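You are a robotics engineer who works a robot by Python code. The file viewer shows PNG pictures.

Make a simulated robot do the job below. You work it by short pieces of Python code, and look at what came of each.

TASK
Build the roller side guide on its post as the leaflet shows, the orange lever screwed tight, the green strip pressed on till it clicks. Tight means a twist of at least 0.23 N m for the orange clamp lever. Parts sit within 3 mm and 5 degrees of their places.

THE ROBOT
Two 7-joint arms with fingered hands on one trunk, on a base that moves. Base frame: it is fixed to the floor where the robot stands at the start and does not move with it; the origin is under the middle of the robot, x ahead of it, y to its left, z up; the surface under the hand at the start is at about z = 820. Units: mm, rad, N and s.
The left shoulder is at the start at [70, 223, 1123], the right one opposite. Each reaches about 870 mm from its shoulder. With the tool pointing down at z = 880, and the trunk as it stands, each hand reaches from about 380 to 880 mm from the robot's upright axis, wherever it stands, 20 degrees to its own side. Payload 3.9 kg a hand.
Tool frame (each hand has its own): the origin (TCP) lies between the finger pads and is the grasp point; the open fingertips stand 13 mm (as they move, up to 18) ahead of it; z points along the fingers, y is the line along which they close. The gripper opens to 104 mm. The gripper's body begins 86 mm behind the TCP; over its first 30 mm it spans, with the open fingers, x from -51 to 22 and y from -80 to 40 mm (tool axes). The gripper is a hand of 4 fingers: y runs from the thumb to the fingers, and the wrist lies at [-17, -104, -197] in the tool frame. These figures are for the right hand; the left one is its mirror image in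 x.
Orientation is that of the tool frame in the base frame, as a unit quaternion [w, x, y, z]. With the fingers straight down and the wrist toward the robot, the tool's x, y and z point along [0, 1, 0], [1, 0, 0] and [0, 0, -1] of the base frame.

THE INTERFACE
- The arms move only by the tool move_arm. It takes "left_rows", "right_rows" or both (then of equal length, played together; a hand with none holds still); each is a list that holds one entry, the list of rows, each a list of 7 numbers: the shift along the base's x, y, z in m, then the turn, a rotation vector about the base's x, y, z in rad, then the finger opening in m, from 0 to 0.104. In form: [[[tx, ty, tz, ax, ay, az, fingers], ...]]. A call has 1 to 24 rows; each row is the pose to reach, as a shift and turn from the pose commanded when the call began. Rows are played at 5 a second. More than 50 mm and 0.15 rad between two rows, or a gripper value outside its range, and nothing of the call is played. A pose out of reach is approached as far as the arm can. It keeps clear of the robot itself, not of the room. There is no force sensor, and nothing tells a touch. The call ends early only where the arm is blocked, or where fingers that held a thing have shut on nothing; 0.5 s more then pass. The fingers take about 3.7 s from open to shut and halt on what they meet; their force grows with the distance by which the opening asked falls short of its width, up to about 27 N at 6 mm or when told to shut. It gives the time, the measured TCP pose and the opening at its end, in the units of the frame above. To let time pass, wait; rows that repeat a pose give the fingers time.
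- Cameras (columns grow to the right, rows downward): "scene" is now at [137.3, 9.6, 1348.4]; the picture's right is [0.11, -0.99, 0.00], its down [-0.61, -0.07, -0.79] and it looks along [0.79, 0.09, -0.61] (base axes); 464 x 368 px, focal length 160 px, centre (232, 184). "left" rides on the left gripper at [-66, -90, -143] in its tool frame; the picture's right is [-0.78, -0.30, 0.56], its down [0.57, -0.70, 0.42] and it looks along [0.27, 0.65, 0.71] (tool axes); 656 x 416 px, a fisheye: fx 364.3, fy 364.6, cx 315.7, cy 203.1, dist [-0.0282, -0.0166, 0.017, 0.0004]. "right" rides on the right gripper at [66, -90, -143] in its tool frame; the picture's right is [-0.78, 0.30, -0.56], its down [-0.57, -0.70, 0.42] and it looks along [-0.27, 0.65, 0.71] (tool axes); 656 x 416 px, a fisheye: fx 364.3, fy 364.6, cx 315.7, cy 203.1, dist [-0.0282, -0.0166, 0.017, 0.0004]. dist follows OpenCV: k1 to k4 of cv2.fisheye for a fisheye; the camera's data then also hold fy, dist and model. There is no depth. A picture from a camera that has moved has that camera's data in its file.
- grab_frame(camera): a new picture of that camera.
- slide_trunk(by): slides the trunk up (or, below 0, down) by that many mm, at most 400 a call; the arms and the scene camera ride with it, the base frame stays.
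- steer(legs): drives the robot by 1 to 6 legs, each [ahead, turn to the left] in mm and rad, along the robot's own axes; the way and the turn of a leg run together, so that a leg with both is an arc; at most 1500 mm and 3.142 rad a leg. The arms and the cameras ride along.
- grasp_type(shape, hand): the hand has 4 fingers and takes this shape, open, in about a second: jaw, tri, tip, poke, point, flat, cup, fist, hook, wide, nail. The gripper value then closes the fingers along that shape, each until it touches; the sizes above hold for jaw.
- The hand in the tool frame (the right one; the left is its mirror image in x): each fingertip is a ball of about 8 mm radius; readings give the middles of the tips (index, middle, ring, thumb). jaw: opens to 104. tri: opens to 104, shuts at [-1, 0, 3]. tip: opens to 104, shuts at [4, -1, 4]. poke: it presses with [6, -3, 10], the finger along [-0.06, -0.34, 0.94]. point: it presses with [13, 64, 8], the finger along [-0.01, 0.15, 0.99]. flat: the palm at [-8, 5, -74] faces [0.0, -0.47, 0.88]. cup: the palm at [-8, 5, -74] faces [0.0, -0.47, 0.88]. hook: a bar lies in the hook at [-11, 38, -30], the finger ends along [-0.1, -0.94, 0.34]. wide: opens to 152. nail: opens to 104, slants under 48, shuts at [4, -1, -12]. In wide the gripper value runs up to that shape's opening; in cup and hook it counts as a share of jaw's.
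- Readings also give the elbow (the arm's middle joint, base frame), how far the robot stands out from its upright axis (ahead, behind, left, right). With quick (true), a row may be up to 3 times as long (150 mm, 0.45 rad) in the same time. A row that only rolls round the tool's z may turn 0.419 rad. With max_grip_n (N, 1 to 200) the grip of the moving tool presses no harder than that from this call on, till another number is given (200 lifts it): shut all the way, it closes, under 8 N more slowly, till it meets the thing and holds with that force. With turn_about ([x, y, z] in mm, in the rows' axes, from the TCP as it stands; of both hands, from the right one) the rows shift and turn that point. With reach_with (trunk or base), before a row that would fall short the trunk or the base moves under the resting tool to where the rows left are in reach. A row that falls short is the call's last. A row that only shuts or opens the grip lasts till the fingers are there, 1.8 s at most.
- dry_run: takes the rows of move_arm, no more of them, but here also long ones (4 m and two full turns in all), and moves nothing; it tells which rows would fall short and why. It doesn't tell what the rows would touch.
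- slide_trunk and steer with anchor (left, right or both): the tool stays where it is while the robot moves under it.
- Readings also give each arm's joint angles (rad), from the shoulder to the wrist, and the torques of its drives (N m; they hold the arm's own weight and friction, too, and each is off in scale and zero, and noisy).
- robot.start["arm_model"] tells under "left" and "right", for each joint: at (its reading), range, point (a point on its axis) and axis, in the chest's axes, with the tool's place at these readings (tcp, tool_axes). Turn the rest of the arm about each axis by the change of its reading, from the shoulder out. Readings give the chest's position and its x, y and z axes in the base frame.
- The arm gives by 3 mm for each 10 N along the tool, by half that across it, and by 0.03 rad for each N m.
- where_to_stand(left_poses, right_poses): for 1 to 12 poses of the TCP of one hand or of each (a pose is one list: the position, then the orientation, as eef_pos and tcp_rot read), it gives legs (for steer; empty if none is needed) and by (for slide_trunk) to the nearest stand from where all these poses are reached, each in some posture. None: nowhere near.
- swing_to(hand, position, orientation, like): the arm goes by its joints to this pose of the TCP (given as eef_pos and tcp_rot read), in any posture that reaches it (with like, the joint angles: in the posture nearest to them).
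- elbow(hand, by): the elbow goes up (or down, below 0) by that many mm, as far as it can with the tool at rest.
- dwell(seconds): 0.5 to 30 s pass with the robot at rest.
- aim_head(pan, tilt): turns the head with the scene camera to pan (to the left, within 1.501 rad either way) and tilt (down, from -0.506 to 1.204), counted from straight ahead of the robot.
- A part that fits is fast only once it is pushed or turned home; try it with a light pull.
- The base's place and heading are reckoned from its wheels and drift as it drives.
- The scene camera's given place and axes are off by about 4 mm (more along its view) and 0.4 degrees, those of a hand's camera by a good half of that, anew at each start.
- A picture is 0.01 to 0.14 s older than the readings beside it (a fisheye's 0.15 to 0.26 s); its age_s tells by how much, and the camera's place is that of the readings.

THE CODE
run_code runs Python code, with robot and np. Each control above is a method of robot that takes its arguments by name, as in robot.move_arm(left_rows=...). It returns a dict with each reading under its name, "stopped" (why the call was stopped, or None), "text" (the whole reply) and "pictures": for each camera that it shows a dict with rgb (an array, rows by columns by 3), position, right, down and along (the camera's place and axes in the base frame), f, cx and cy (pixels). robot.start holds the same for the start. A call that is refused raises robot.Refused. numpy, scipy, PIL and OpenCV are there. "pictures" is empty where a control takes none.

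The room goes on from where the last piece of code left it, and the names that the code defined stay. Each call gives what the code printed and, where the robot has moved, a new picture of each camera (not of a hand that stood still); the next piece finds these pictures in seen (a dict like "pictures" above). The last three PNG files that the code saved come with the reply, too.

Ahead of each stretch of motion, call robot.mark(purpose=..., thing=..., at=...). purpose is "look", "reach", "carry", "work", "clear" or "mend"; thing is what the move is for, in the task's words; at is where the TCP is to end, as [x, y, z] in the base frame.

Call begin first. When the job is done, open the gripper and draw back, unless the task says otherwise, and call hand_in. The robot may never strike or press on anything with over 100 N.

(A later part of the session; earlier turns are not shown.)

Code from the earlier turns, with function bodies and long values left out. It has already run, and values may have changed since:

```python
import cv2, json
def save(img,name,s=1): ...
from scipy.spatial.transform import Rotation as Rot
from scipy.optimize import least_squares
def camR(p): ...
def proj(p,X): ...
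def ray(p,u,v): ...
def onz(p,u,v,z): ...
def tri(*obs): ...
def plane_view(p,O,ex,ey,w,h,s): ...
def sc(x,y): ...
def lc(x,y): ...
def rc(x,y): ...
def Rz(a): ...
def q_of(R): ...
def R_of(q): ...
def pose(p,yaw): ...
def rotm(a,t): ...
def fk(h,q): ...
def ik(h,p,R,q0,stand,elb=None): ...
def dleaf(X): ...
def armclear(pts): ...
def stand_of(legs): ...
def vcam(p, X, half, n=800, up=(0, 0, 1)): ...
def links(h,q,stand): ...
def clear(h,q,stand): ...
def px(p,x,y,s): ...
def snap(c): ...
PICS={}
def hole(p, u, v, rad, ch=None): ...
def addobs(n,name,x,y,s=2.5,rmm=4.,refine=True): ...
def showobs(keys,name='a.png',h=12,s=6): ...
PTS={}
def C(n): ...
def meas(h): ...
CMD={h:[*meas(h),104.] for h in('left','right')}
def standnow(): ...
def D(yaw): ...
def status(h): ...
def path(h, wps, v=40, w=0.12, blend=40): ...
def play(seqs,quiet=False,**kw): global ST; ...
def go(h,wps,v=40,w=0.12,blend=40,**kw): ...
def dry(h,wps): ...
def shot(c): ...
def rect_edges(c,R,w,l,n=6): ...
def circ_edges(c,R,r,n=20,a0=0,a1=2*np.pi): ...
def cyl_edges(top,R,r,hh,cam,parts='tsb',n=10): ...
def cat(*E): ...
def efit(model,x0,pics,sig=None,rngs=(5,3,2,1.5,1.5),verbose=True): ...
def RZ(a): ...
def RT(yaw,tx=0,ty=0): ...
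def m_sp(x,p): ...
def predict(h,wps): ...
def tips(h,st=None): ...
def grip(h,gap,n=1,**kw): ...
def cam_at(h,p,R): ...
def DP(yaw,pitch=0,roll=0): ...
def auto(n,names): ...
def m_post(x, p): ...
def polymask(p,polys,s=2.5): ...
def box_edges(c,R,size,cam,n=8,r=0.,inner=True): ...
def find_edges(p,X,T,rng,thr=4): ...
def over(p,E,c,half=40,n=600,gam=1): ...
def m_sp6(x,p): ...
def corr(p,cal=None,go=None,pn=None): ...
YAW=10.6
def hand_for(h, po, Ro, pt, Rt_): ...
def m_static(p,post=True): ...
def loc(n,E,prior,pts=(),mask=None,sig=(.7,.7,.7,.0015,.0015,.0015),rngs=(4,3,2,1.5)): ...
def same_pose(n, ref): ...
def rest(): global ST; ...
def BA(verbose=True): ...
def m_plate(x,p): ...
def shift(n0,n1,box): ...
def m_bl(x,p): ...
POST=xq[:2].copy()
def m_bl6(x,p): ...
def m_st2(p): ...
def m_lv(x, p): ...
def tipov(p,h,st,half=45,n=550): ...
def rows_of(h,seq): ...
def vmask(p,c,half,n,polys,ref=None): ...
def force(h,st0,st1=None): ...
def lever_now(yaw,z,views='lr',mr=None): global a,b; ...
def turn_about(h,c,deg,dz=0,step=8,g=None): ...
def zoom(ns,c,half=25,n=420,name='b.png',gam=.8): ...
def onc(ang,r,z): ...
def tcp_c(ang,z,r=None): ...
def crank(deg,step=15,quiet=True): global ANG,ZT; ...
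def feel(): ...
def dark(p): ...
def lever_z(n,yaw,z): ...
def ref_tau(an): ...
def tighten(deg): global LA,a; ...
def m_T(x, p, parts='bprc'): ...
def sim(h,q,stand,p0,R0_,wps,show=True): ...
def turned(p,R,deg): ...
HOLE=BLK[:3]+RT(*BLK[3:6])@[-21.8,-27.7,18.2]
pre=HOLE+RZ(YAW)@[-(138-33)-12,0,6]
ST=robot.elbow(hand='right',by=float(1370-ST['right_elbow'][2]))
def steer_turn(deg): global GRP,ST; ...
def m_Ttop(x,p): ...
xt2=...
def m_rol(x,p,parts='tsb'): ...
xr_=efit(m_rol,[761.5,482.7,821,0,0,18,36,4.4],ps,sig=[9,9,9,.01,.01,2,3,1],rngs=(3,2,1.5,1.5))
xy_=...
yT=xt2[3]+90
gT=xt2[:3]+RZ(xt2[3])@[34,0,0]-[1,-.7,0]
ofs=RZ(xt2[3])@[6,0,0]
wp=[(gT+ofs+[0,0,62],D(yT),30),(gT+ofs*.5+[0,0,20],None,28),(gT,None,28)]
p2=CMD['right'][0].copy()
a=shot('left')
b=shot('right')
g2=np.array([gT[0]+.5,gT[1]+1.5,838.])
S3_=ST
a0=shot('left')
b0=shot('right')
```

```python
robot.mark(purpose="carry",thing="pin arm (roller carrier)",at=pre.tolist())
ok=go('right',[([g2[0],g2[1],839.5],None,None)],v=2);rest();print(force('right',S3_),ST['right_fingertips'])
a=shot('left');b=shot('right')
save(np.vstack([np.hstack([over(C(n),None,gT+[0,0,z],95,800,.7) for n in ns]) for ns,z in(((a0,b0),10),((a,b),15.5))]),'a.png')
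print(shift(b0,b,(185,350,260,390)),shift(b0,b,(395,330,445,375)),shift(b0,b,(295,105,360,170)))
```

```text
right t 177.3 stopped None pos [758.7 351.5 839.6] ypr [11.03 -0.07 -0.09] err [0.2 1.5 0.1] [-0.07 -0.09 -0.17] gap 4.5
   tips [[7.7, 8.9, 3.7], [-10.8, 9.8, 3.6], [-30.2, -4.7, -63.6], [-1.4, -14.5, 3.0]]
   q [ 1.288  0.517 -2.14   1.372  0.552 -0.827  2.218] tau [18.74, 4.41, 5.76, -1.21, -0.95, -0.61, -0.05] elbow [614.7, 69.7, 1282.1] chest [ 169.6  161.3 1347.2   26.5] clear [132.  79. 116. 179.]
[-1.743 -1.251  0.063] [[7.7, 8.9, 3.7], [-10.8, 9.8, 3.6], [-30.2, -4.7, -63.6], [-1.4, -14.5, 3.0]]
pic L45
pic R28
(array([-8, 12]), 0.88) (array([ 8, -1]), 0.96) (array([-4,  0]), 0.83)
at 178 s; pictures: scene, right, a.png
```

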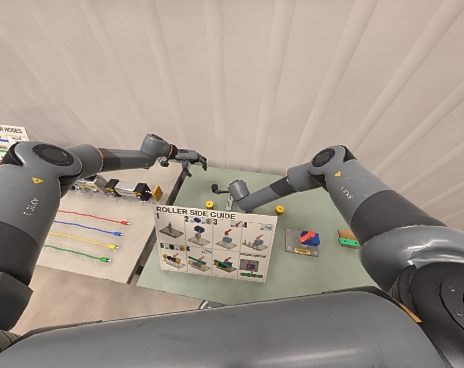

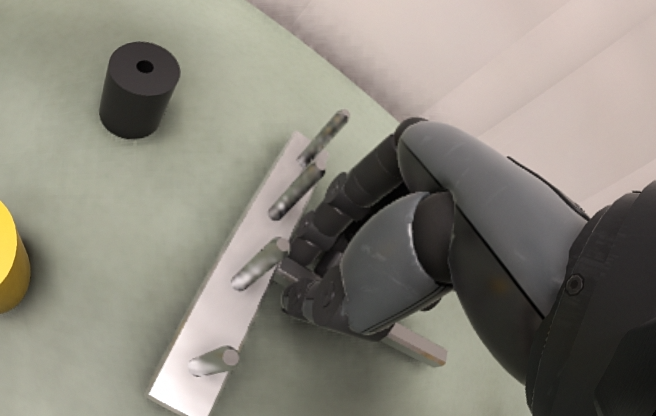

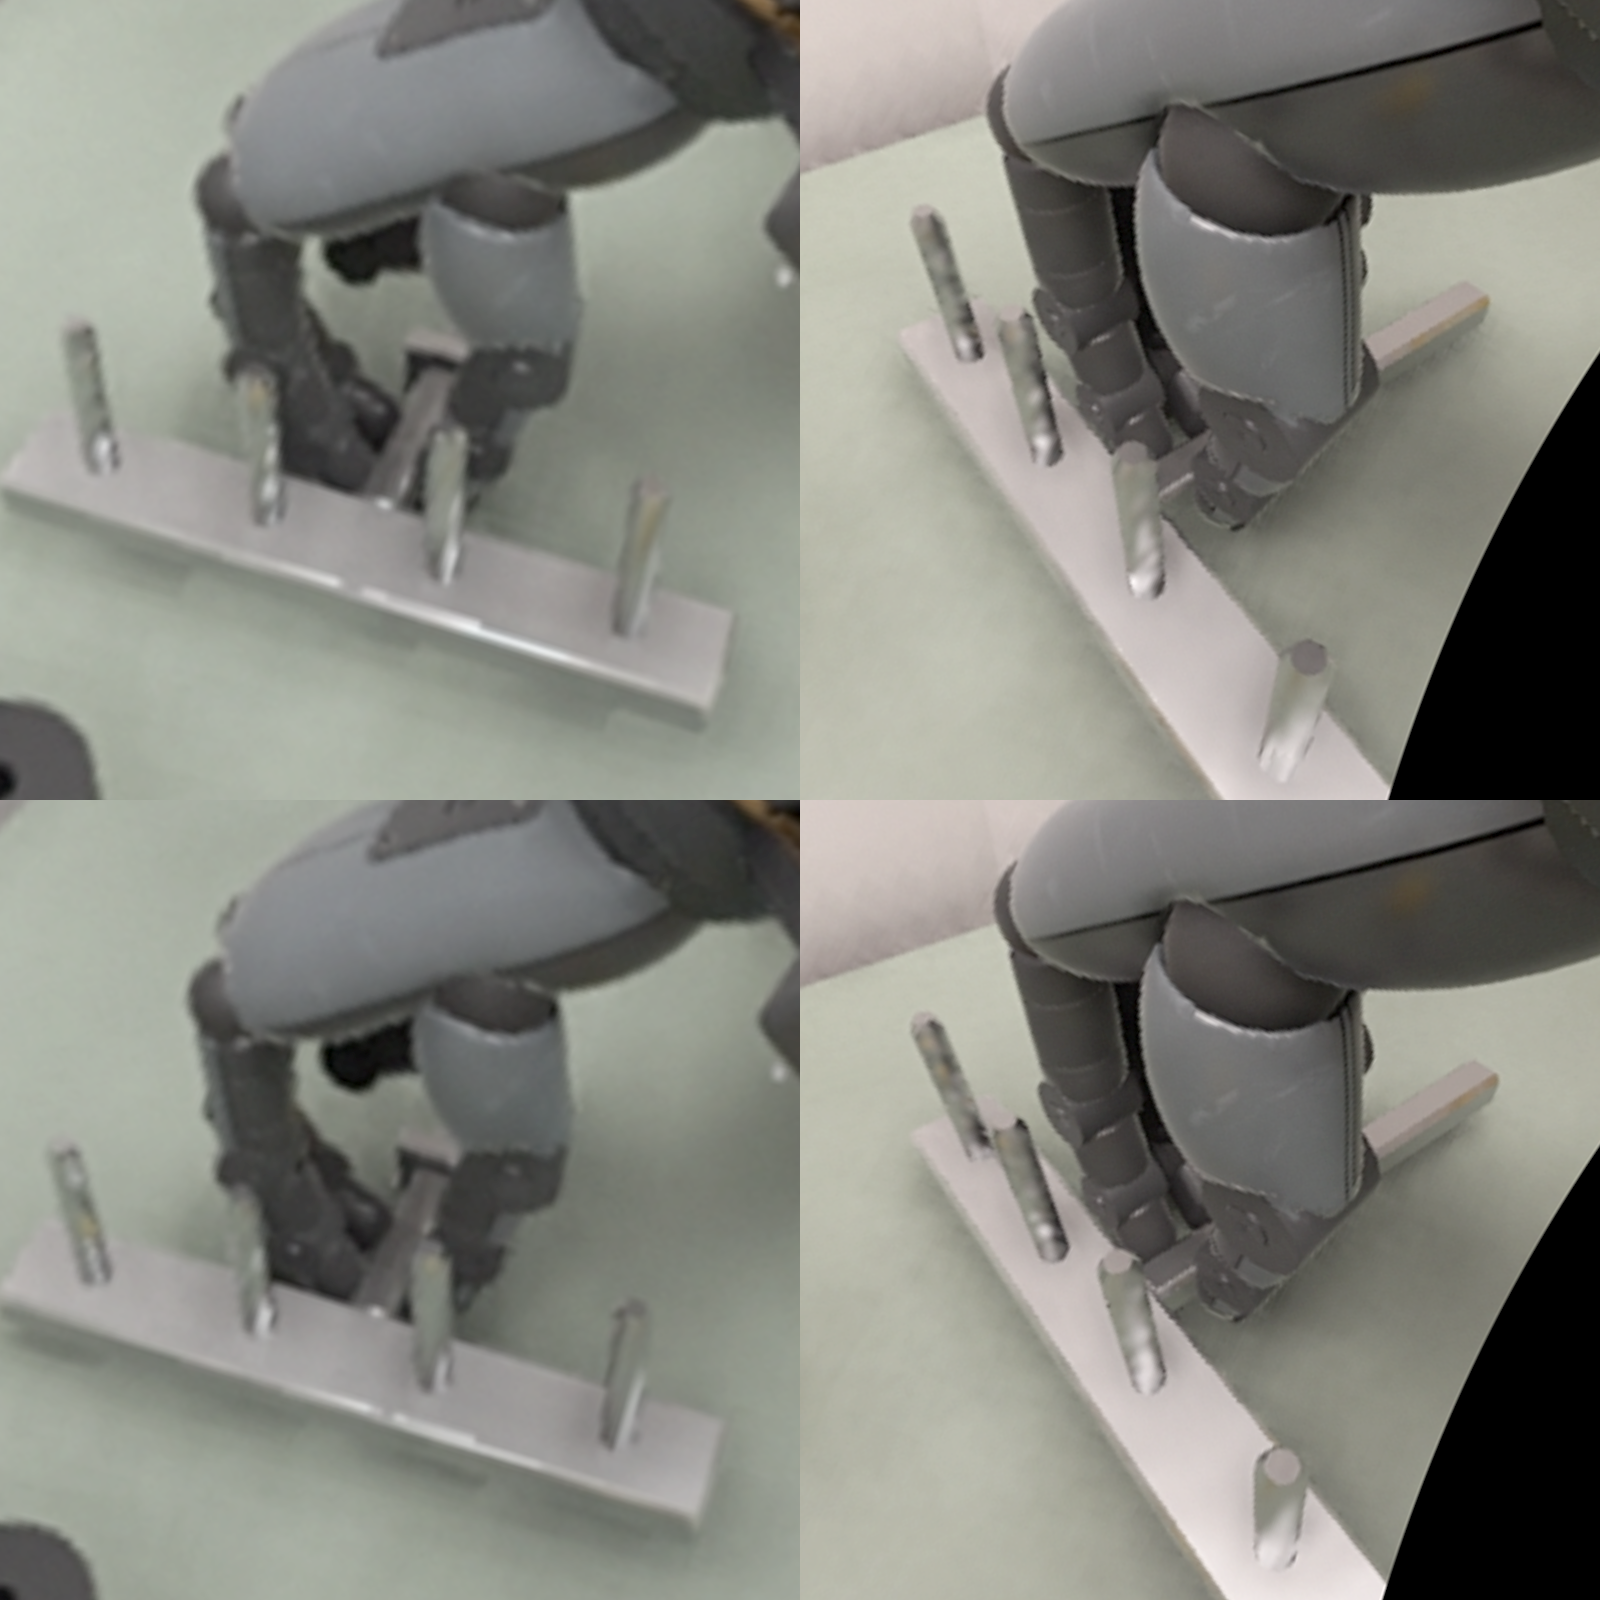

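```python
ST_=[9,9,9,9,9,9]+[.02]*11
HR=[[(715,640),(760,560),(830,440),(1000,300),(1640,450),(1640,1040),(1300,1040),(960,850),(900,850),(720,800),(700,740),(750,710)]]
def fitT(a,b,x0,rngs=(6,4,3,2,1.5,1.5),name='a.png'):
    ps=[dark(C(a)),dark(polymask(C(b),HR))]
    x=efit(m_Ttop,[*x0[:6],*xt2[6:]],ps,sig=ST_,rngs=rngs,verbose=False);R=RT(*x[3:6])
    print('T',x[:6].round(2),'rod pitch %.2f roll %.2f'%(np.degrees(np.arcsin(R[2,0])),np.degrees(np.arcsin(R[2,1]))),'tip',(x[:3]+R@[138,0,-6]).round(2))
    save(np.hstack([over(p,m_Ttop(x,p),x[:3]+R@[35,0,10],105,820) for p in ps]),name);return x
x0_=fitT(a0,b0,xt2+np.r_[-2,0,0,np.zeros(14)],name='b.png')
x1_=fitT(a,b,x0_+np.r_[0,0,3,0,-4,-.8,np.zeros(11)])
print(np.array(ST['right_joint torques'])-S3_['right_joint torques'],np.array(ST['right_joint torques'])-PICS['R26']['st']['right_joint torques'],force('right',PICS['R26']['st']))
```

```text
T [748.67 380.63 833.77 -78.92   0.31  -0.02] rod pitch -0.29 roll 0.08 tip [775.18 245.23 827.06]
T [752.99 378.24 831.23 -79.33  -4.42  -2.88] rod pitch 4.87 roll 2.01 tip [778.53 242.61 836.97]
[ 0.64 -0.13  0.62 -0.82 -0.23 -0.17  0.1 ] [ 1.19 -0.13  0.01 -0.64 -0.23 -0.08  0.18] [-1.889 -1.591  0.483]
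at 178 s; pictures: b.png, a.png
```

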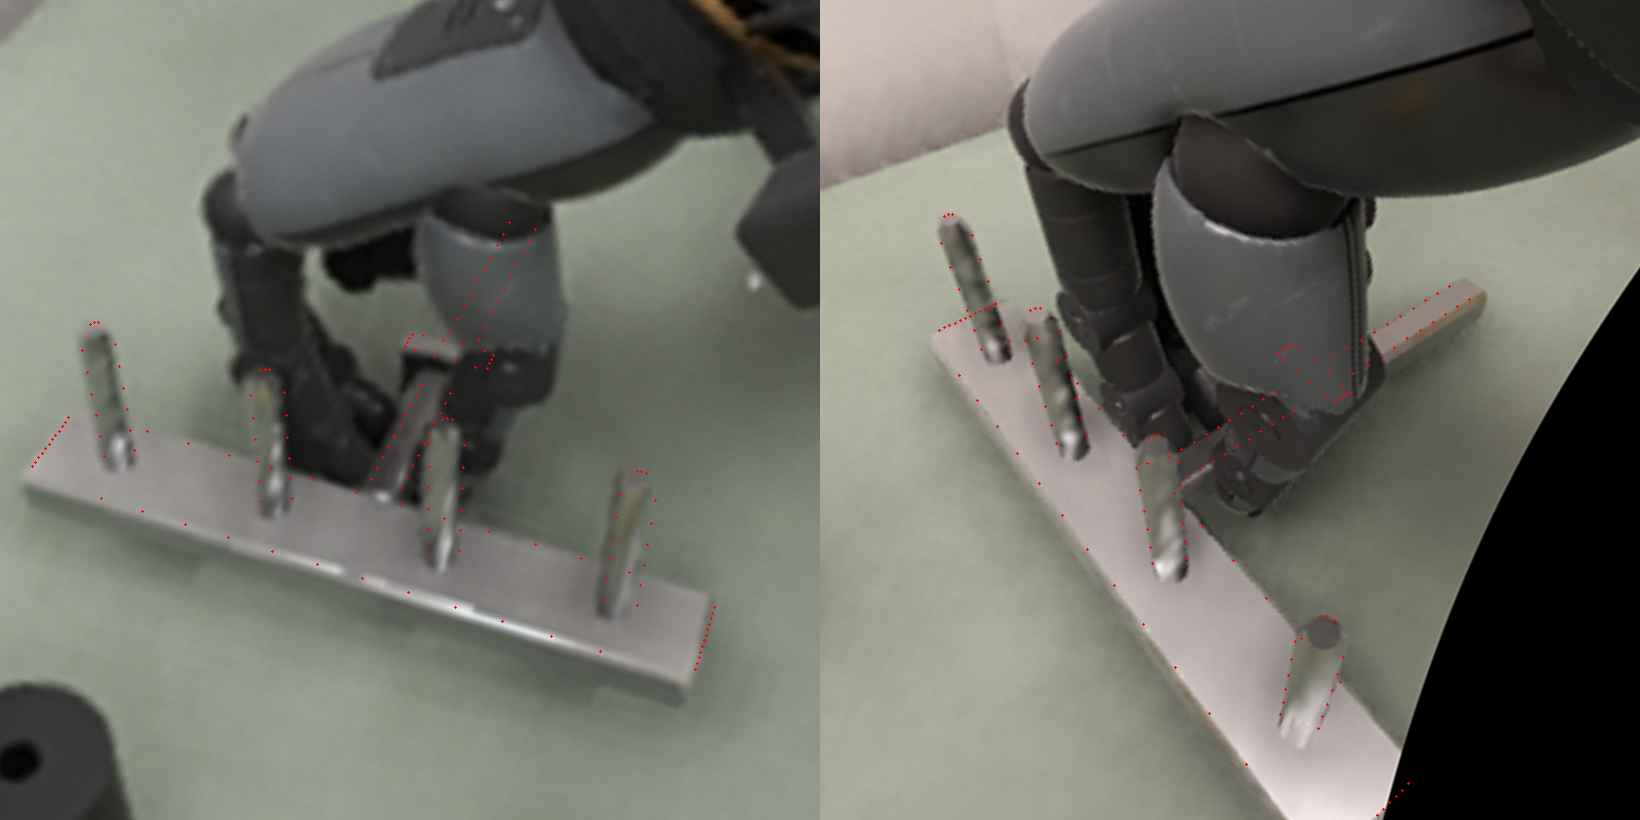

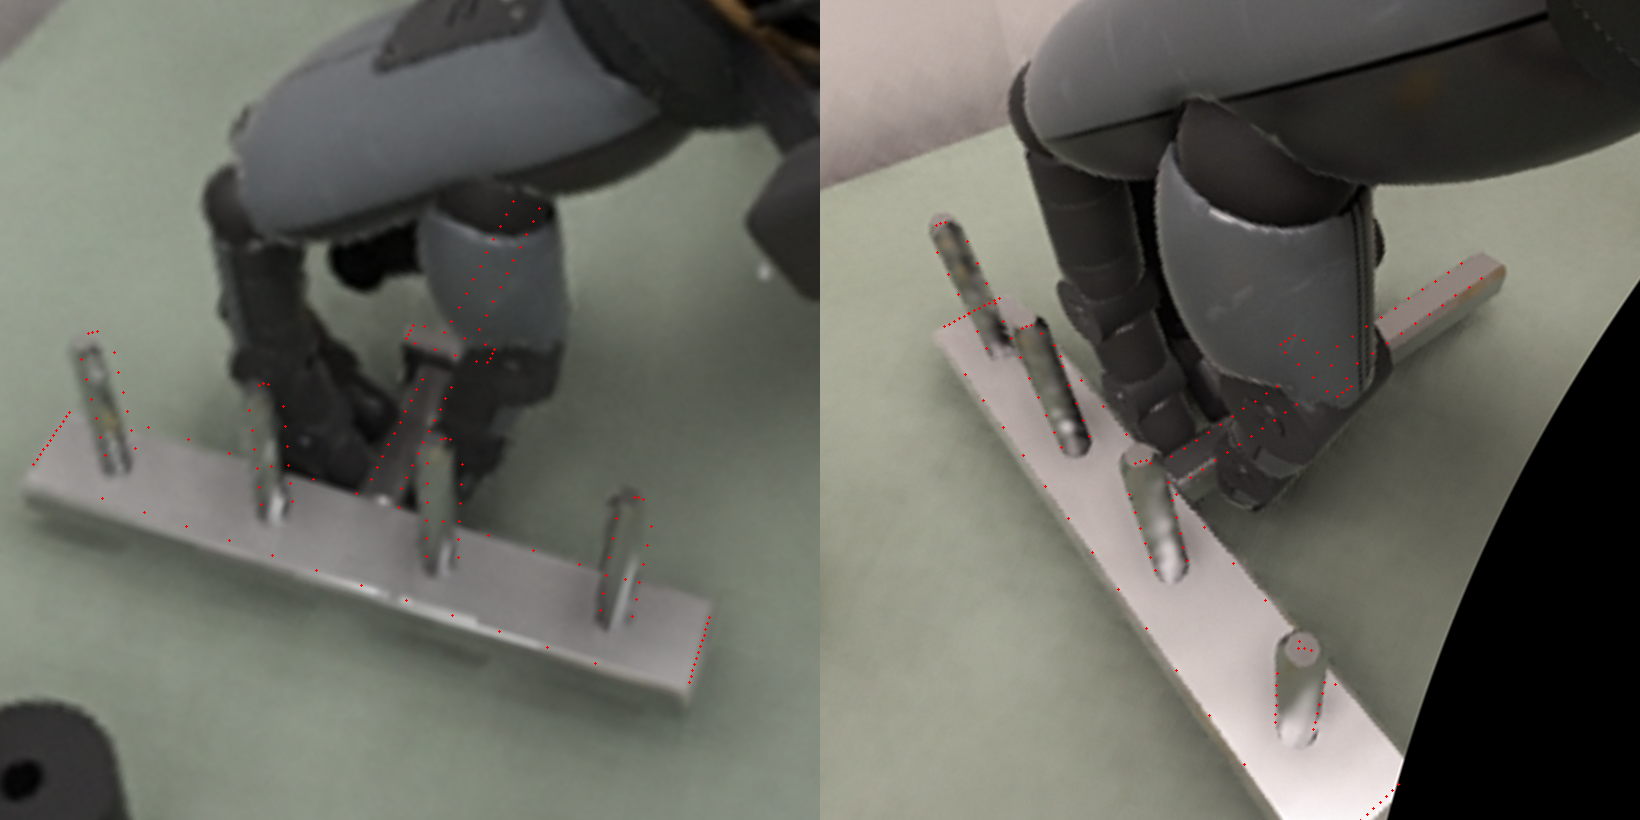

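```python
PINT=np.array([[0,66,45],[0,22,45],[0,-22,45],[0,-66,45],[137,0,-.5]])
def fitpts(obs,x0):
    def f(x): return np.concatenate([(proj(v,x[:3]+PINT[idx]@RT(*x[3:6]).T)-np.array(uv)).ravel() for v,idx,uv in obs])
    s=least_squares(f,x0[:6]);print('pts',s.x.round(2),s.fun.round(0));return s.x
c_=x1_[:3]+RT(*x1_[3:6])@[35,0,10];vl,vr=vcam(C(a),c_,105,820),vcam(C(b),c_,105,820)
y=fitpts([(vl,[0,1,2,3],[(83,344),(251,387),(434,449),(626,497)]),(vr,[0,1,2,3,4],[(121,221),(198,319),(319,458),(482,649),(672,262)])],x1_)
x1_=fitT(a,b,y,rngs=(3,2,1.5,1.5))
R=RT(*x1_[3:6]);print([(x1_[:3]+R@[sx*13,sy*87,-12])[2].round(1) for sx in(-1,1) for sy in(-1,1)])
```

```text
pts [753.89 379.17 833.46 -79.44  -3.9   -1.45] [ 3. -6.  5.  0.  2. -9.  2. -1. -1.  4.  6.  7. -3.  2. -9. -1. -8. -4.]
T [754.16 378.56 831.41 -79.2   -3.33  -1.71] rod pitch 3.59 roll 1.05 tip [780.07 242.91 834.06]
[np.float64(817.0), np.float64(820.2), np.float64(818.6), np.float64(821.8)]
at 178 s; pictures: a.png
```

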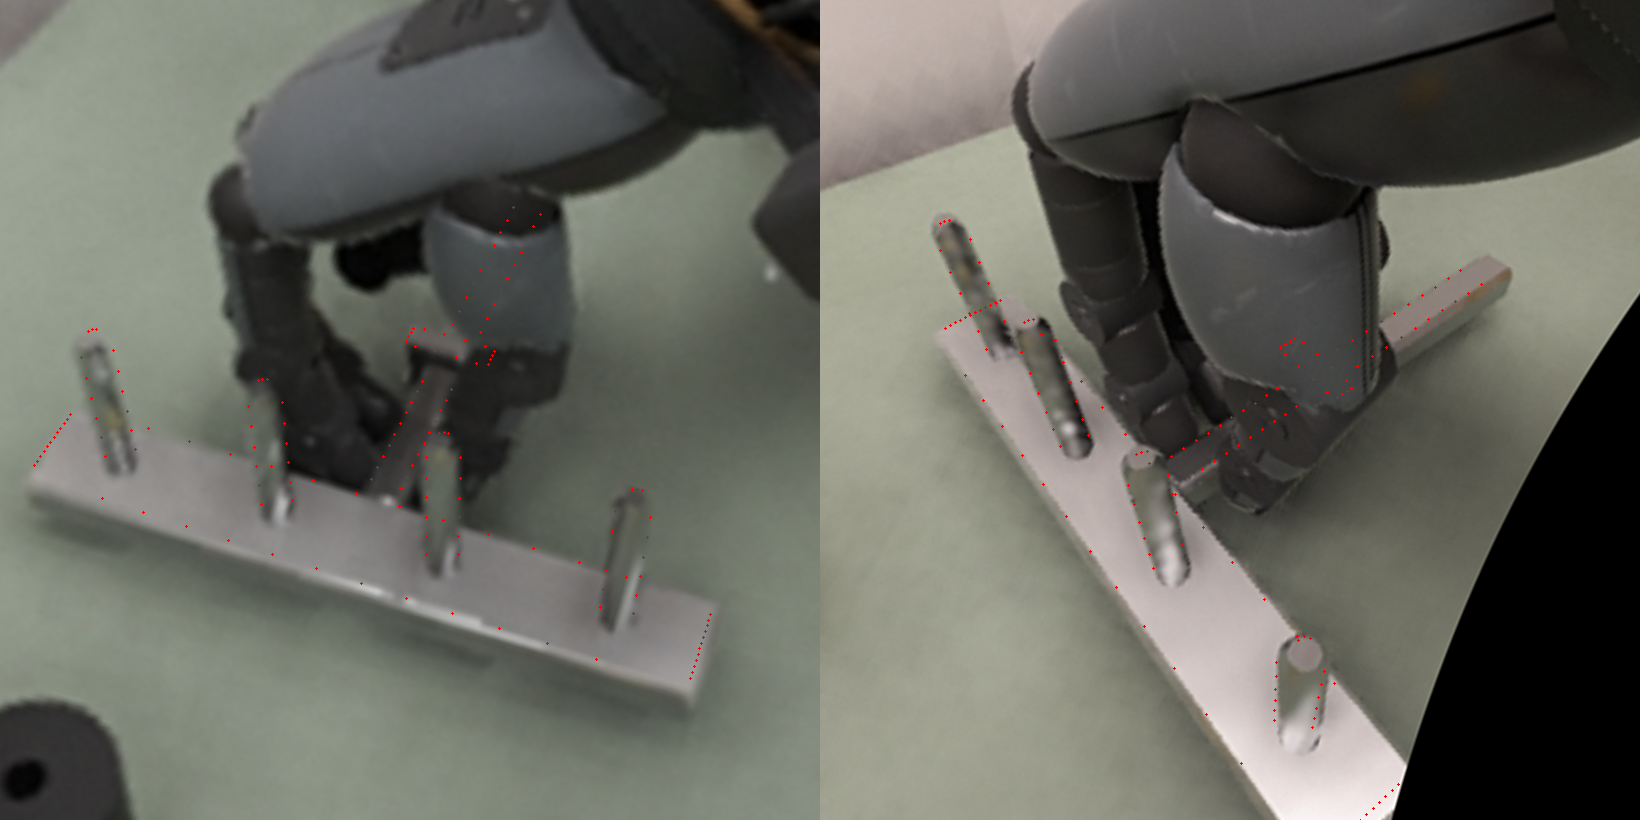

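```python
xy2=efit(m_rol,xy_+np.r_[-4.5,5.5,.5,np.zeros(5)],[C('L40')],sig=[9,9,.05,.01,.01,.1,.1,.1],rngs=(3,2,1.5,1.5))
xy1=efit(m_rol,[*(PTS['y1'][:2]+[.6,5.4]),*xy2[2:]],[C('L40')],sig=[9,9,.05,.01,.01,.1,.1,.1],rngs=(3,2,1.5,1.5))
def m_rols(p): return cat(m_rol(xr_,p),m_rol(xy2,p),m_rol(xy1,p))
for n in(a0,b0,a,b): loc(n,m_rols,np.zeros(6),sig=(2,2,2,.002,.002,.002),rngs=(7,5,3,2,1.5))
x0_=fitT(a0,b0,x0_,name='b.png')
x1_=fitT(a,b,[751,380,835.5,-79.3,-3.9,-1.4])
R=RT(*x1_[3:6]);print([(x1_[:3]+R@[sx*13,sy*87,-12])[2].round(1) for sx in(-1,1) for sy in(-1,1)])
```

```text
fit [650.73 460.82 821.72  -0.     0.    18.97  35.67   4.44] sd [0.08 0.09 0.05 0.01 0.01 0.06 0.1  0.08] med px 0.13 n 67
fit [750.56 120.31 821.72  -0.     0.    18.82  35.66   4.4 ] sd [0.17 0.3  0.05 0.01 0.01 0.09 0.1  0.1 ] med px 0.19 n 70
loc L44 [-1.89  2.08  0.57] [-4.6 -0.7  1. ] med 0.25 171 []
loc R27 [0.52 0.59 0.11] [-0.4 -0.1  1.6] med 0.16 94 []
loc L45 [-1.97  1.04  0.92] [-6.6 -1.2  1.7] med 0.22 175 []
loc R28 [-0.58  1.85  0.19] [-0.4 -0.3  2.4] med 0.17 94 []
T [749.25 381.15 832.71 -78.87  -0.26  -0.62] rod pitch 0.38 roll 0.56 tip [775.94 245.72 827.63]
T [750.9  380.86 836.21 -79.45  -4.13  -0.73] rod pitch 4.20 roll -0.04 tip [776.17 245.12 840.33]
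[np.float64(823.4), np.float64(823.2), np.float64(825.3), np.float64(825.1)]
at 178 s; pictures: b.png, a.png
```

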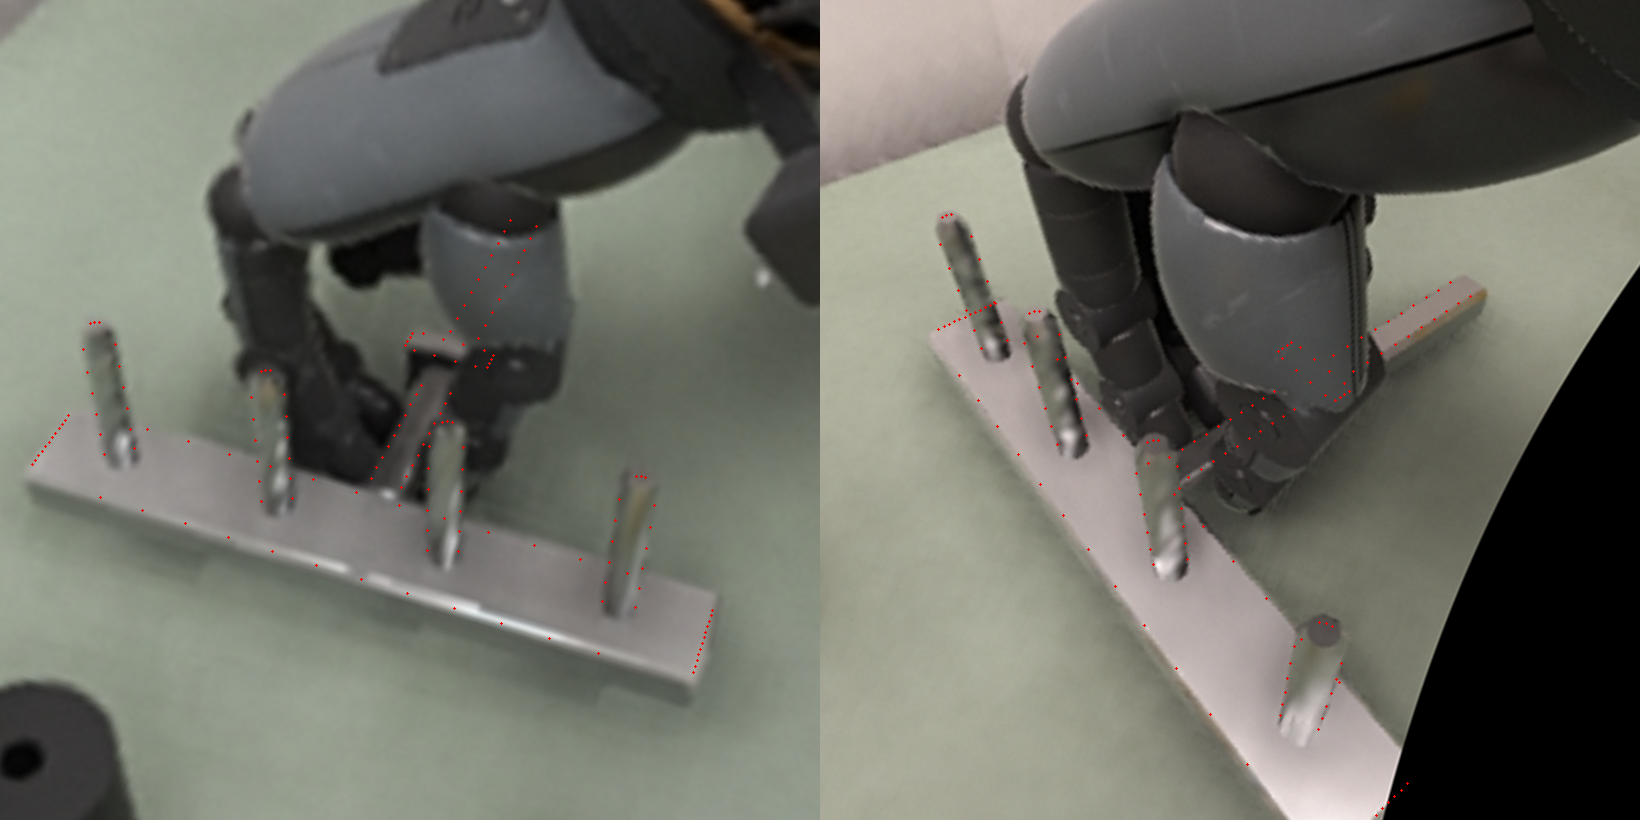

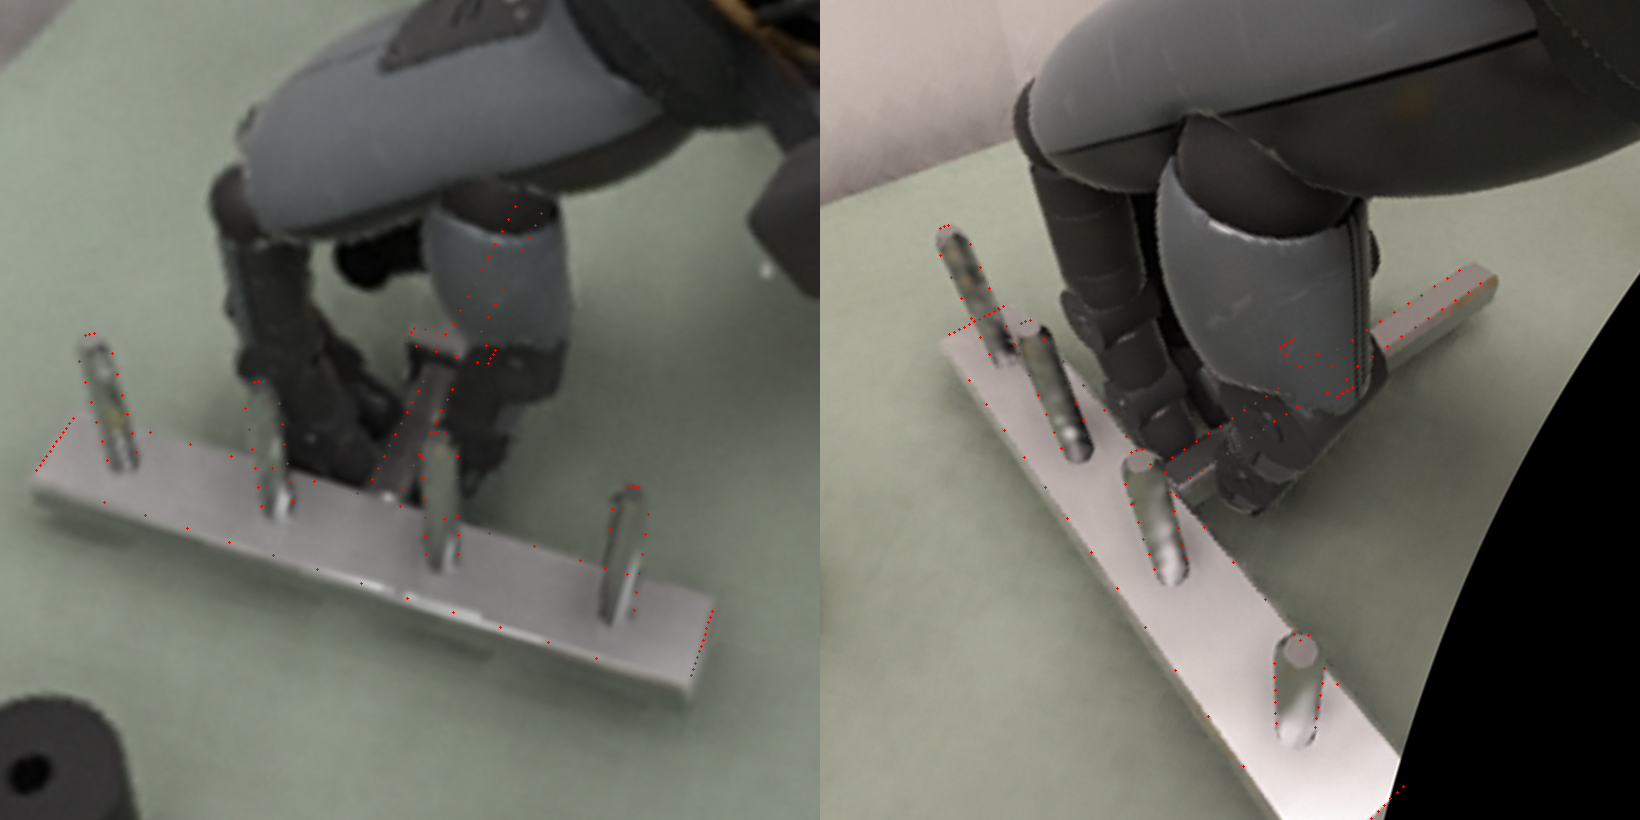

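```python
def sshift(n0,n1,box):
    x0,y0,x1,y1=box;m=14
    def ft(n):
        g=PICS[n]['rgb'].astype(np.float32);return cv2.GaussianBlur((g[...,0]+g[...,2]-2*g[...,1])/(g.sum(2)+30),(0,0),.8)
    g0,g1=ft(n0),ft(n1)
    r=cv2.matchTemplate(g1[y0-m:y1+m,x0-m:x1+m],g0[y0:y1,x0:x1],cv2.TM_CCOEFF_NORMED);r=cv2.resize(r,None,fx=8,fy=8,interpolation=cv2.INTER_CUBIC);_,mx,_,l=cv2.minMaxLoc(r);return ((np.array(l)+.5)/8-.5-m).round(1),round(mx,2)
def creep(n0,n1): print(n1,sshift(n0,n1,(410,335,455,375)),sshift(n0,n1,(140,350,200,400)),sshift(n0,n1,(280,120,315,160)))
bT=b
go('right',[([g2[0],g2[1],846],None,None)],v=2.5,quiet=True);rest();b=shot('right');creep(bT,b)
ST=robot.dwell(seconds=2);b=shot('right');creep(bT,b);status('right')
```

```text
pic R29
R29 (array([0.3, 0.4]), 0.99) (array([-0.4, -0.1]), 0.99) (array([-0.4,  0.2]), 0.98)
pic R30
R30 (array([0.4, 0.4]), 0.99) (array([-0.3, -0.4]), 0.99) (array([-0.3, -0.2]), 0.98)
right t 181.5 stopped None pos [758.4 352.  845.4] ypr [11.03 -0.07 -0.09] err [-0.1  2.  -0.6] [-0.07 -0.09 -0.17] gap 4.5
   tips [[7.7, 8.9, 3.7], [-10.8, 9.8, 3.6], [-30.2, -4.7, -63.6], [-1.4, -14.5, 3.0]]
   q [ 1.3    0.531 -2.133  1.396  0.557 -0.838  2.211] tau [18.43, 3.97, 6.46, -1.7, -1.1, -0.56, 0.06] elbow [620.1, 67.5, 1286.4] chest [ 169.6  161.1 1347.2   26.5] clear [137.  80. 112. 176.]
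at 182 s; pictures: scene, right
```

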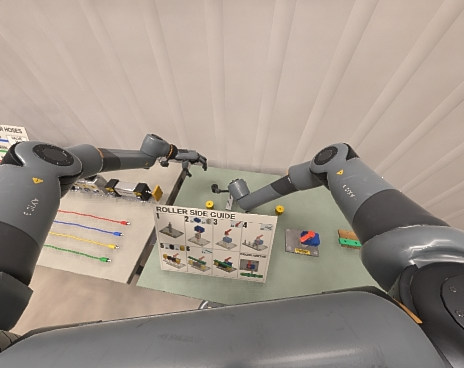

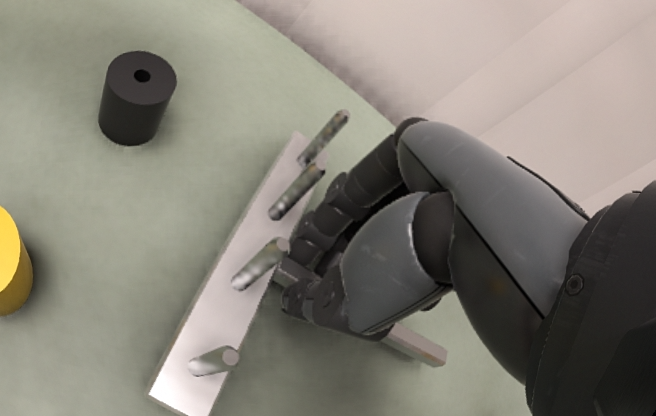

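```python
s1=standnow();s0=s1+[0,0,0,-26.5]
Rp2=([800,295,905],D(35));q=sim('right',np.array(ST['right_joint angles']),s1,*CMD['right'][:2],[(CMD['right'][0]+[0,0,35],None,None),(*Rp2,None)])
print([clear('right',q,s1+[0,0,0,-d]).tolist() for d in(7,14,20,26)])
Rq2=turned(*Rp2,-26.5);print(Rq2[0])
RIN=Rot.from_rotvec(np.radians(4.2)*RZ(YAW)[:,1])*D(100.6+.4)
pre=HOLE+RZ(YAW)@[-106-14,0,6]
wpT=[([760,-170,915],D(40),None),([580,-215,915],D(85),None),([485,-150,908],RIN,None),(pre,None,None)]
keep=CMD['right'];CMD['right']=[*Rq2,0.];seq=path('right',wpT,v=22,w=.08,blend=50);CMD['right']=keep
for p,R,g in seq:
    q2,e,pts=ik('right',p,R,q,s0);Tp=p+R.apply([[32,87,0],[32,-87,0],[-106,0,0],[-50,0,0],[32,44,0]])
    print(p.round(),'%.2f %.1f'%(abs(q2-q).max(),e),q2.round(2),np.linalg.norm(Tp[:,:2]-[624,-20],axis=1).min().round());q=q2
PP=np.array([[606,-39,896],[456,-66,902],[468,-131,947],[444,-1,947],[551,-116,985],[527,14,985],[680,-53,834]])
ql=np.array(ST['left_joint angles'])
for p,y,pi,ro in [([740,130,950],-72,14,-14),([720,125,950],-70,16,-12),([700,120,945],-75,18,-10)]:
    c=cam_at('left',p,DP(y,pi,ro));print(c['position'].round(),proj(c,PP).round().tolist())
    sim('left',ql,s0,*turned(*CMD['left'][:2],-26.5),[(p,DP(y,pi,ro),None)])
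```

```text
sim right min [154.  82. 100. 154.] end [229. 130. 136. 156.] q [ 1.41  0.86 -2.2   1.56  0.3  -0.45  1.98] elbow [ 637.  -11. 1347.] err 0.0
[[255.0, 135.0, 136.0, 153.0], [289.0, 158.0, 158.0, 143.0], [323.0, 188.0, 185.0, 144.0], [358.0, 224.0, 216.0, 160.0]]
[793.513  -0.351 905.   ]
[791. -11. 906.] 0.04 0.0 [ 1.4   0.89 -2.2   1.56  0.26 -0.41  1.96] 80.0
[787. -32. 907.] 0.08 0.0 [ 1.37  0.96 -2.19  1.55  0.18 -0.33  1.93] 71.0
[783. -53. 908.] 0.09 0.0 [ 1.34  1.02 -2.16  1.54  0.11 -0.24  1.89] 73.0
[779. -75. 909.] 0.09 0.0 [ 1.3   1.08 -2.12  1.52  0.05 -0.14  1.84] 85.0
[775. -96. 911.] 0.10 0.0 [ 1.26  1.13 -2.08  1.49 -0.   -0.05  1.78] 104.0
[ 770. -117.  912.] 0.10 0.0 [ 1.21  1.17 -2.03  1.45 -0.03  0.05  1.7 ] 126.0
[ 765. -136.  913.] 0.09 0.0 [ 1.17  1.21 -1.99  1.42 -0.05  0.15  1.63] 148.0
[ 756. -152.  914.] 0.08 0.0 [ 1.13  1.24 -1.96  1.4  -0.07  0.23  1.55] 167.0
[ 745. -165.  914.] 0.08 0.0 [ 1.1   1.27 -1.93  1.39 -0.08  0.31  1.48] 161.0
[ 731. -175.  915.] 0.07 0.0 [ 1.08  1.3  -1.92  1.39 -0.09  0.38  1.4 ] 152.0
[ 715. -181.  915.] 0.07 0.0 [ 1.06  1.34 -1.9   1.4  -0.11  0.44  1.34] 141.0
[ 697. -186.  915.] 0.07 0.0 [ 1.04  1.37 -1.9   1.43 -0.13  0.49  1.27] 122.0
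[ 679. -190.  915.] 0.06 0.0 [ 1.03  1.4  -1.9   1.45 -0.15  0.54  1.21] 105.0
[ 661. -195.  915.] 0.06 0.0 [ 1.01  1.43 -1.9   1.46 -0.18  0.59  1.15] 94.0
[ 643. -199.  915.] 0.06 0.0 [ 1.    1.46 -1.9   1.48 -0.2   0.64  1.09] 89.0
[ 625. -204.  915.] 0.06 0.0 [ 0.99  1.48 -1.91  1.5  -0.23  0.68  1.03] 92.0
[ 606. -206.  915.] 0.05 0.0 [ 0.99  1.51 -1.91  1.52 -0.26  0.72  0.97] 100.0
[ 588. -206.  914.] 0.05 0.0 [ 0.99  1.53 -1.92  1.54 -0.3   0.75  0.93] 111.0
[ 571. -202.  914.] 0.04 0.0 [ 0.99  1.55 -1.93  1.58 -0.34  0.77  0.9 ] 123.0
[ 553. -194.  913.] 0.04 0.0 [ 0.99  1.56 -1.95  1.62 -0.39  0.77  0.9 ] 135.0
[ 535. -184.  912.] 0.05 0.0 [ 1.    1.58 -1.96  1.67 -0.44  0.77  0.9 ] 148.0
[ 518. -171.  910.] 0.05 0.0 [ 1.01  1.58 -1.98  1.71 -0.49  0.76  0.91] 141.0
[ 505. -157.  909.] 0.05 0.0 [ 1.02  1.57 -1.99  1.75 -0.54  0.75  0.93] 122.0
[ 495. -140.  908.] 0.04 0.0 [ 1.03  1.55 -2.01  1.78 -0.59  0.74  0.96] 103.0
[ 489. -122.  906.] 0.05 0.0 [ 1.04  1.54 -2.01  1.82 -0.61  0.69  1.  ] 88.0
[ 486. -102.  905.] 0.05 0.0 [ 1.05  1.51 -2.02  1.85 -0.63  0.65  1.05] 71.0
[487. -81. 903.] 0.06 0.0 [ 1.07  1.47 -2.03  1.87 -0.65  0.61  1.11] 52.0
[488. -68. 902.] 0.03 0.0 [ 1.08  1.45 -2.03  1.88 -0.66  0.58  1.14] 43.0
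[488. -61. 902.] 0.02 0.0 [ 1.08  1.43 -2.04  1.88 -0.67  0.57  1.16] 39.0
[ 672.  240. 1080.] [[492.0, 124.0], [605.0, 73.0], [562.0, 17.0], [652.0, 54.0], [497.0, 0.0], [587.0, 31.0], [430.0, 186.0]]
sim left min [182. 161. 189. 124.] end [182. 161. 189. 124.] q [ 1.34  0.62 -2.05  1.2   0.27  0.56  1.34] elbow [ 532.  465. 1307.] err 0.0
[ 641.  235. 1075.] [[485.0, 132.0], [607.0, 75.0], [562.0, 17.0], [653.0, 54.0], [491.0, 3.0], [577.0, 32.0], [425.0, 195.0]]
sim left min [167. 134. 154.  93.] end [167. 134. 154.  93.] q [ 1.28  0.71 -1.95  1.37  0.25  0.4   1.26] elbow [ 520.  492. 1301.] err 0.0
[ 625.  239. 1064.] [[452.0, 136.0], [574.0, 67.0], [525.0, 15.0], [615.0, 39.0], [450.0, 7.0], [532.0, 24.0], [399.0, 206.0]]
sim left min [155. 121. 141.  81.] end [155. 121. 141.  81.] q [ 1.24  0.72 -1.92  1.41  0.22  0.41  1.17] elbow [ 516.  498. 1293.] err 0.0
at 182 s; pictures: none, as the robot has not moved
```

```python
ok=go('right',[(CMD['right'][0]+[0,0,35],None,None),(*Rp2,None)],v=10,w=.05,blend=20)
b=shot('right');creep(bT,b)
if ok:
    steer_turn(-26.5);rest();status('right');status('left');a=shot('left');b=shot('right');creep(bT,b)
    for n,ks in((a,['y1','s1','s2','s4']),(b,['y1','b1'])):
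        for k in ks:
            u=proj(C(n),PTS[k])
            if 5<u[0]<650 and 5<u[1]<410:
                uv=hole(PICS[n],*u,max(2.,4*364/np.linalg.norm(PTS[k]-PICS[n]['position'])));print(n,k,u.round(),(np.array(uv)-u).round(1),(onz(C(n),*uv,PTS[k][2])-PTS[k]).round(1))
    save(over(C(a),m_st2(C(a)),[*POST,870],100,800),'a.png')
```

```text
right t 184.7 stopped None pos [801.1 296.7 904. ] ypr [35.08 -0.16 -0.31] err [ 1.1  1.7 -1. ] [-0.16 -0.31  0.08] gap 4.4
   tips [[7.7, 8.9, 3.7], [-11.0, 9.4, 4.6], [-30.2, -4.7, -63.6], [-1.4, -14.5, 3.0]]
   q [ 1.393  0.859 -2.185  1.548  0.3   -0.456  1.967] tau [17.71, 5.32, 6.85, -1.48, -0.6, -0.2, 0.01] elbow [634.1, -9.8, 1343.0] chest [ 168.5  162.2 1349.5   26.5] clear [227. 129. 136. 156.]
pic R31
R31 (array([-0.6,  0.3]), 0.97) (array([-2.6,  0.7]), 0.97) (array([-1.4,  0.6]), 0.95)
[164.5, 159.4, -0.015] None
right t 187.2 stopped None pos [792.   -7.7 904.9] ypr [ 7.7  -0.23 -0.26] err [ 0.4 -0.3  0.5] [-0.23 -0.26 -0.02] gap 4.4
   tips [[7.7, 8.9, 3.7], [-11.0, 9.4, 4.6], [-30.2, -4.7, -63.6], [-1.4, -14.5, 3.0]]
   q [ 1.391  0.86  -2.182  1.552  0.298 -0.459  1.965] tau [17.92, 5.37, 6.78, -1.7, -0.62, -0.36, -0.02] elbow [502.2, -205.2, 1346.7] chest [ 168.3  162.8 1349.    -0.8] clear [364. 229. 221. 163.]
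left t 187.2 stopped None pos [841.2 248.4 987.9] ypr [-66.58  -8.06  -8.13] err [ 0.1 -0.5 -1.5] [-0.11  0.09  0.21] gap 61.2
   tips [[-9.4, 38.2, 4.0], [11.7, 38.3, 3.8], [30.5, -7.7, -53.8], [0.4, -39.0, 2.8]]
   q [ 1.424  0.665 -2.199  0.909  0.269  0.754  1.447] tau [21.28, 5.61, 6.59, -4.29, 0.92, 0.46, 0.1] elbow [538.0, 468.0, 1337.1] chest [ 168.3  162.8 1349.    -0.8] clear [236. 234. 292. 229.]
pic L46
pic R32
R32 (array([-1.2,  0.4]), 0.97) (array([ 2.4, -7.7]), 0.96) (array([-1.6,  0.4]), 0.96)
L46 y1 [488. 193.] [-0.6 -0.6] [ 0.4 -0.8  0. ]
L46 s1 [481.  43.] [-0.1 -0.9] [-0.5 -2.9  0. ]
L46 s2 [470.  33.] [-0.2 -0.9] [-0.5 -3.5  0. ]
L46 s4 [451.  17.] [-0.1 -0.7] [-0.5 -3.6  0. ]
R32 y1 [ 71. 202.] [-0.4  1.1] [-0.6 -0.3  0. ]
R32 b1 [246.  88.] [-0.1  0.9] [-0.9 -0.6  0. ]
at 187 s; pictures: scene, right, left, a.png
```

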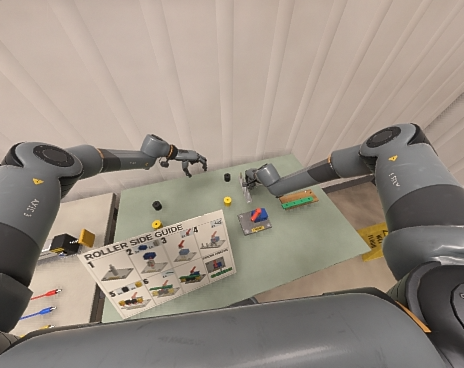

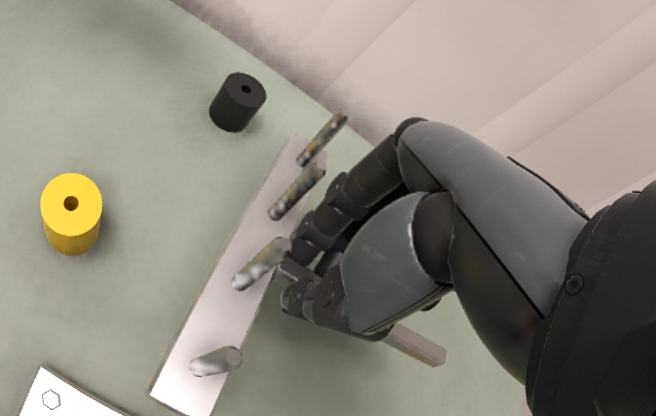

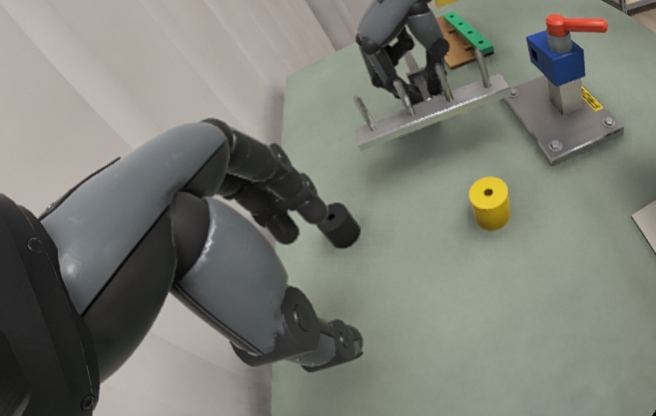

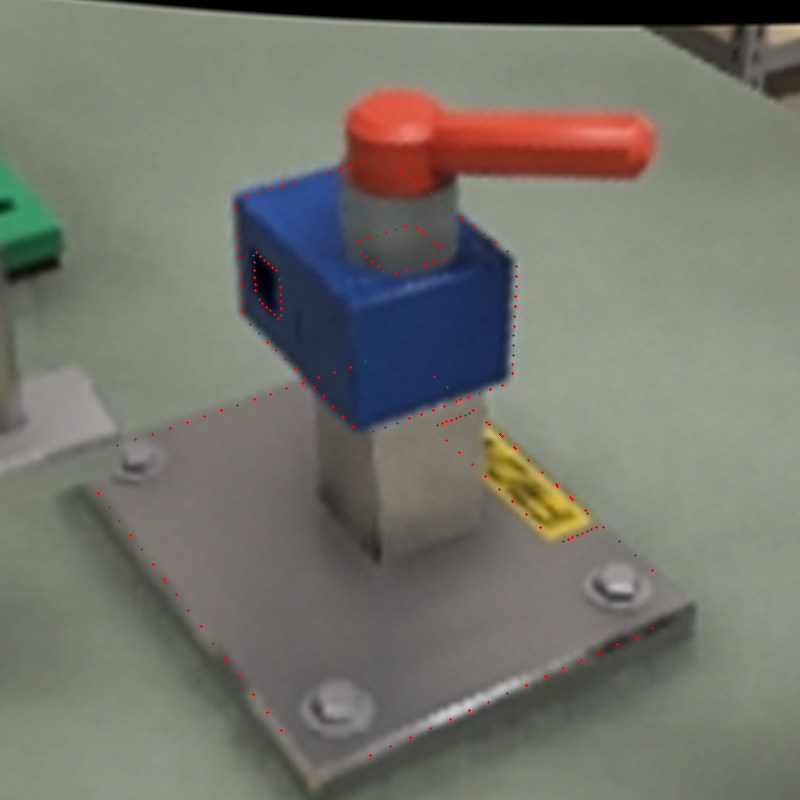

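```python
LW2=([740,130,950],DP(-76,18,-12),60)
pre=HOLE+RZ(YAW)@[-106-16,0,6]+[0,3,0]
wpT=[([760,-170,915],D(40),None),([580,-215,915],D(85),None),([483,-150,908],RIN,None),(pre,None,None)]
predict('left',[LW2])
play({'right':path('right',wpT,v=20,w=.075,blend=50),'left':path('left',[LW2],v=8,w=.04)})
rest();a=shot('left');b=shot('right');creep(bT,b)
save(PICS[a]['rgb'],'a.png',2.5);save(PICS[b]['rgb'],'b.png',2.5)
```

```text
pred left min clear [173. 156. 189. 128.] end [173. 156. 189. 128.] q [ 1.29  0.63 -2.    1.18  0.27  0.61  1.22] elbow [ 529.  470. 1296.] err 0.0
right t 194.0 stopped None pos [485.8 -59.4 902.6] ypr [101.12  -0.39   3.99] err [-0.  -0.8  0.9] [ 0.39 -0.14  0.12] gap 3.9
   tips [[7.0, 8.9, 4.3], [-11.0, 9.4, 4.6], [-30.2, -4.7, -63.6], [-1.4, -14.5, 3.0]]
   q [ 1.033  1.422 -1.969  1.871 -0.71   0.593  1.185] tau [11.55, 6.36, 4.87, 3.43, 0.75, 0.62, -0.05] elbow [371.6, -323.4, 1350.0] chest [ 168.   161.7 1348.3   -0.8] clear [467. 349. 217. 308.]
left t 194.0 stopped None pos [739.9 128.6 950.1] ypr [-75.95 -18.13 -11.85] err [-0.1 -1.4  0.1] [-0.09 -0.17  0.1 ] gap 61.2
   tips [[-9.4, 38.2, 4.0], [11.7, 38.3, 3.8], [30.5, -7.7, -53.8], [0.4, -39.0, 2.8]]
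   q [ 1.276  0.642 -1.983  1.182  0.253  0.602  1.23 ] tau [18.89, 4.97, 7.92, -1.85, 0.46, 0.69, 0.13] elbow [529.4, 472.0, 1294.4] chest [ 168.   161.7 1348.3   -0.8] clear [171. 155. 188. 126.]
pic L47
pic R33
R33 (array([-14.3,  -9.2]), 0.48) (array([-3.4,  1.4]), 0.95) (array([-3.4,  2.4]), 0.81)
at 195 s; pictures: scene, right, left, a.png, b.png
```

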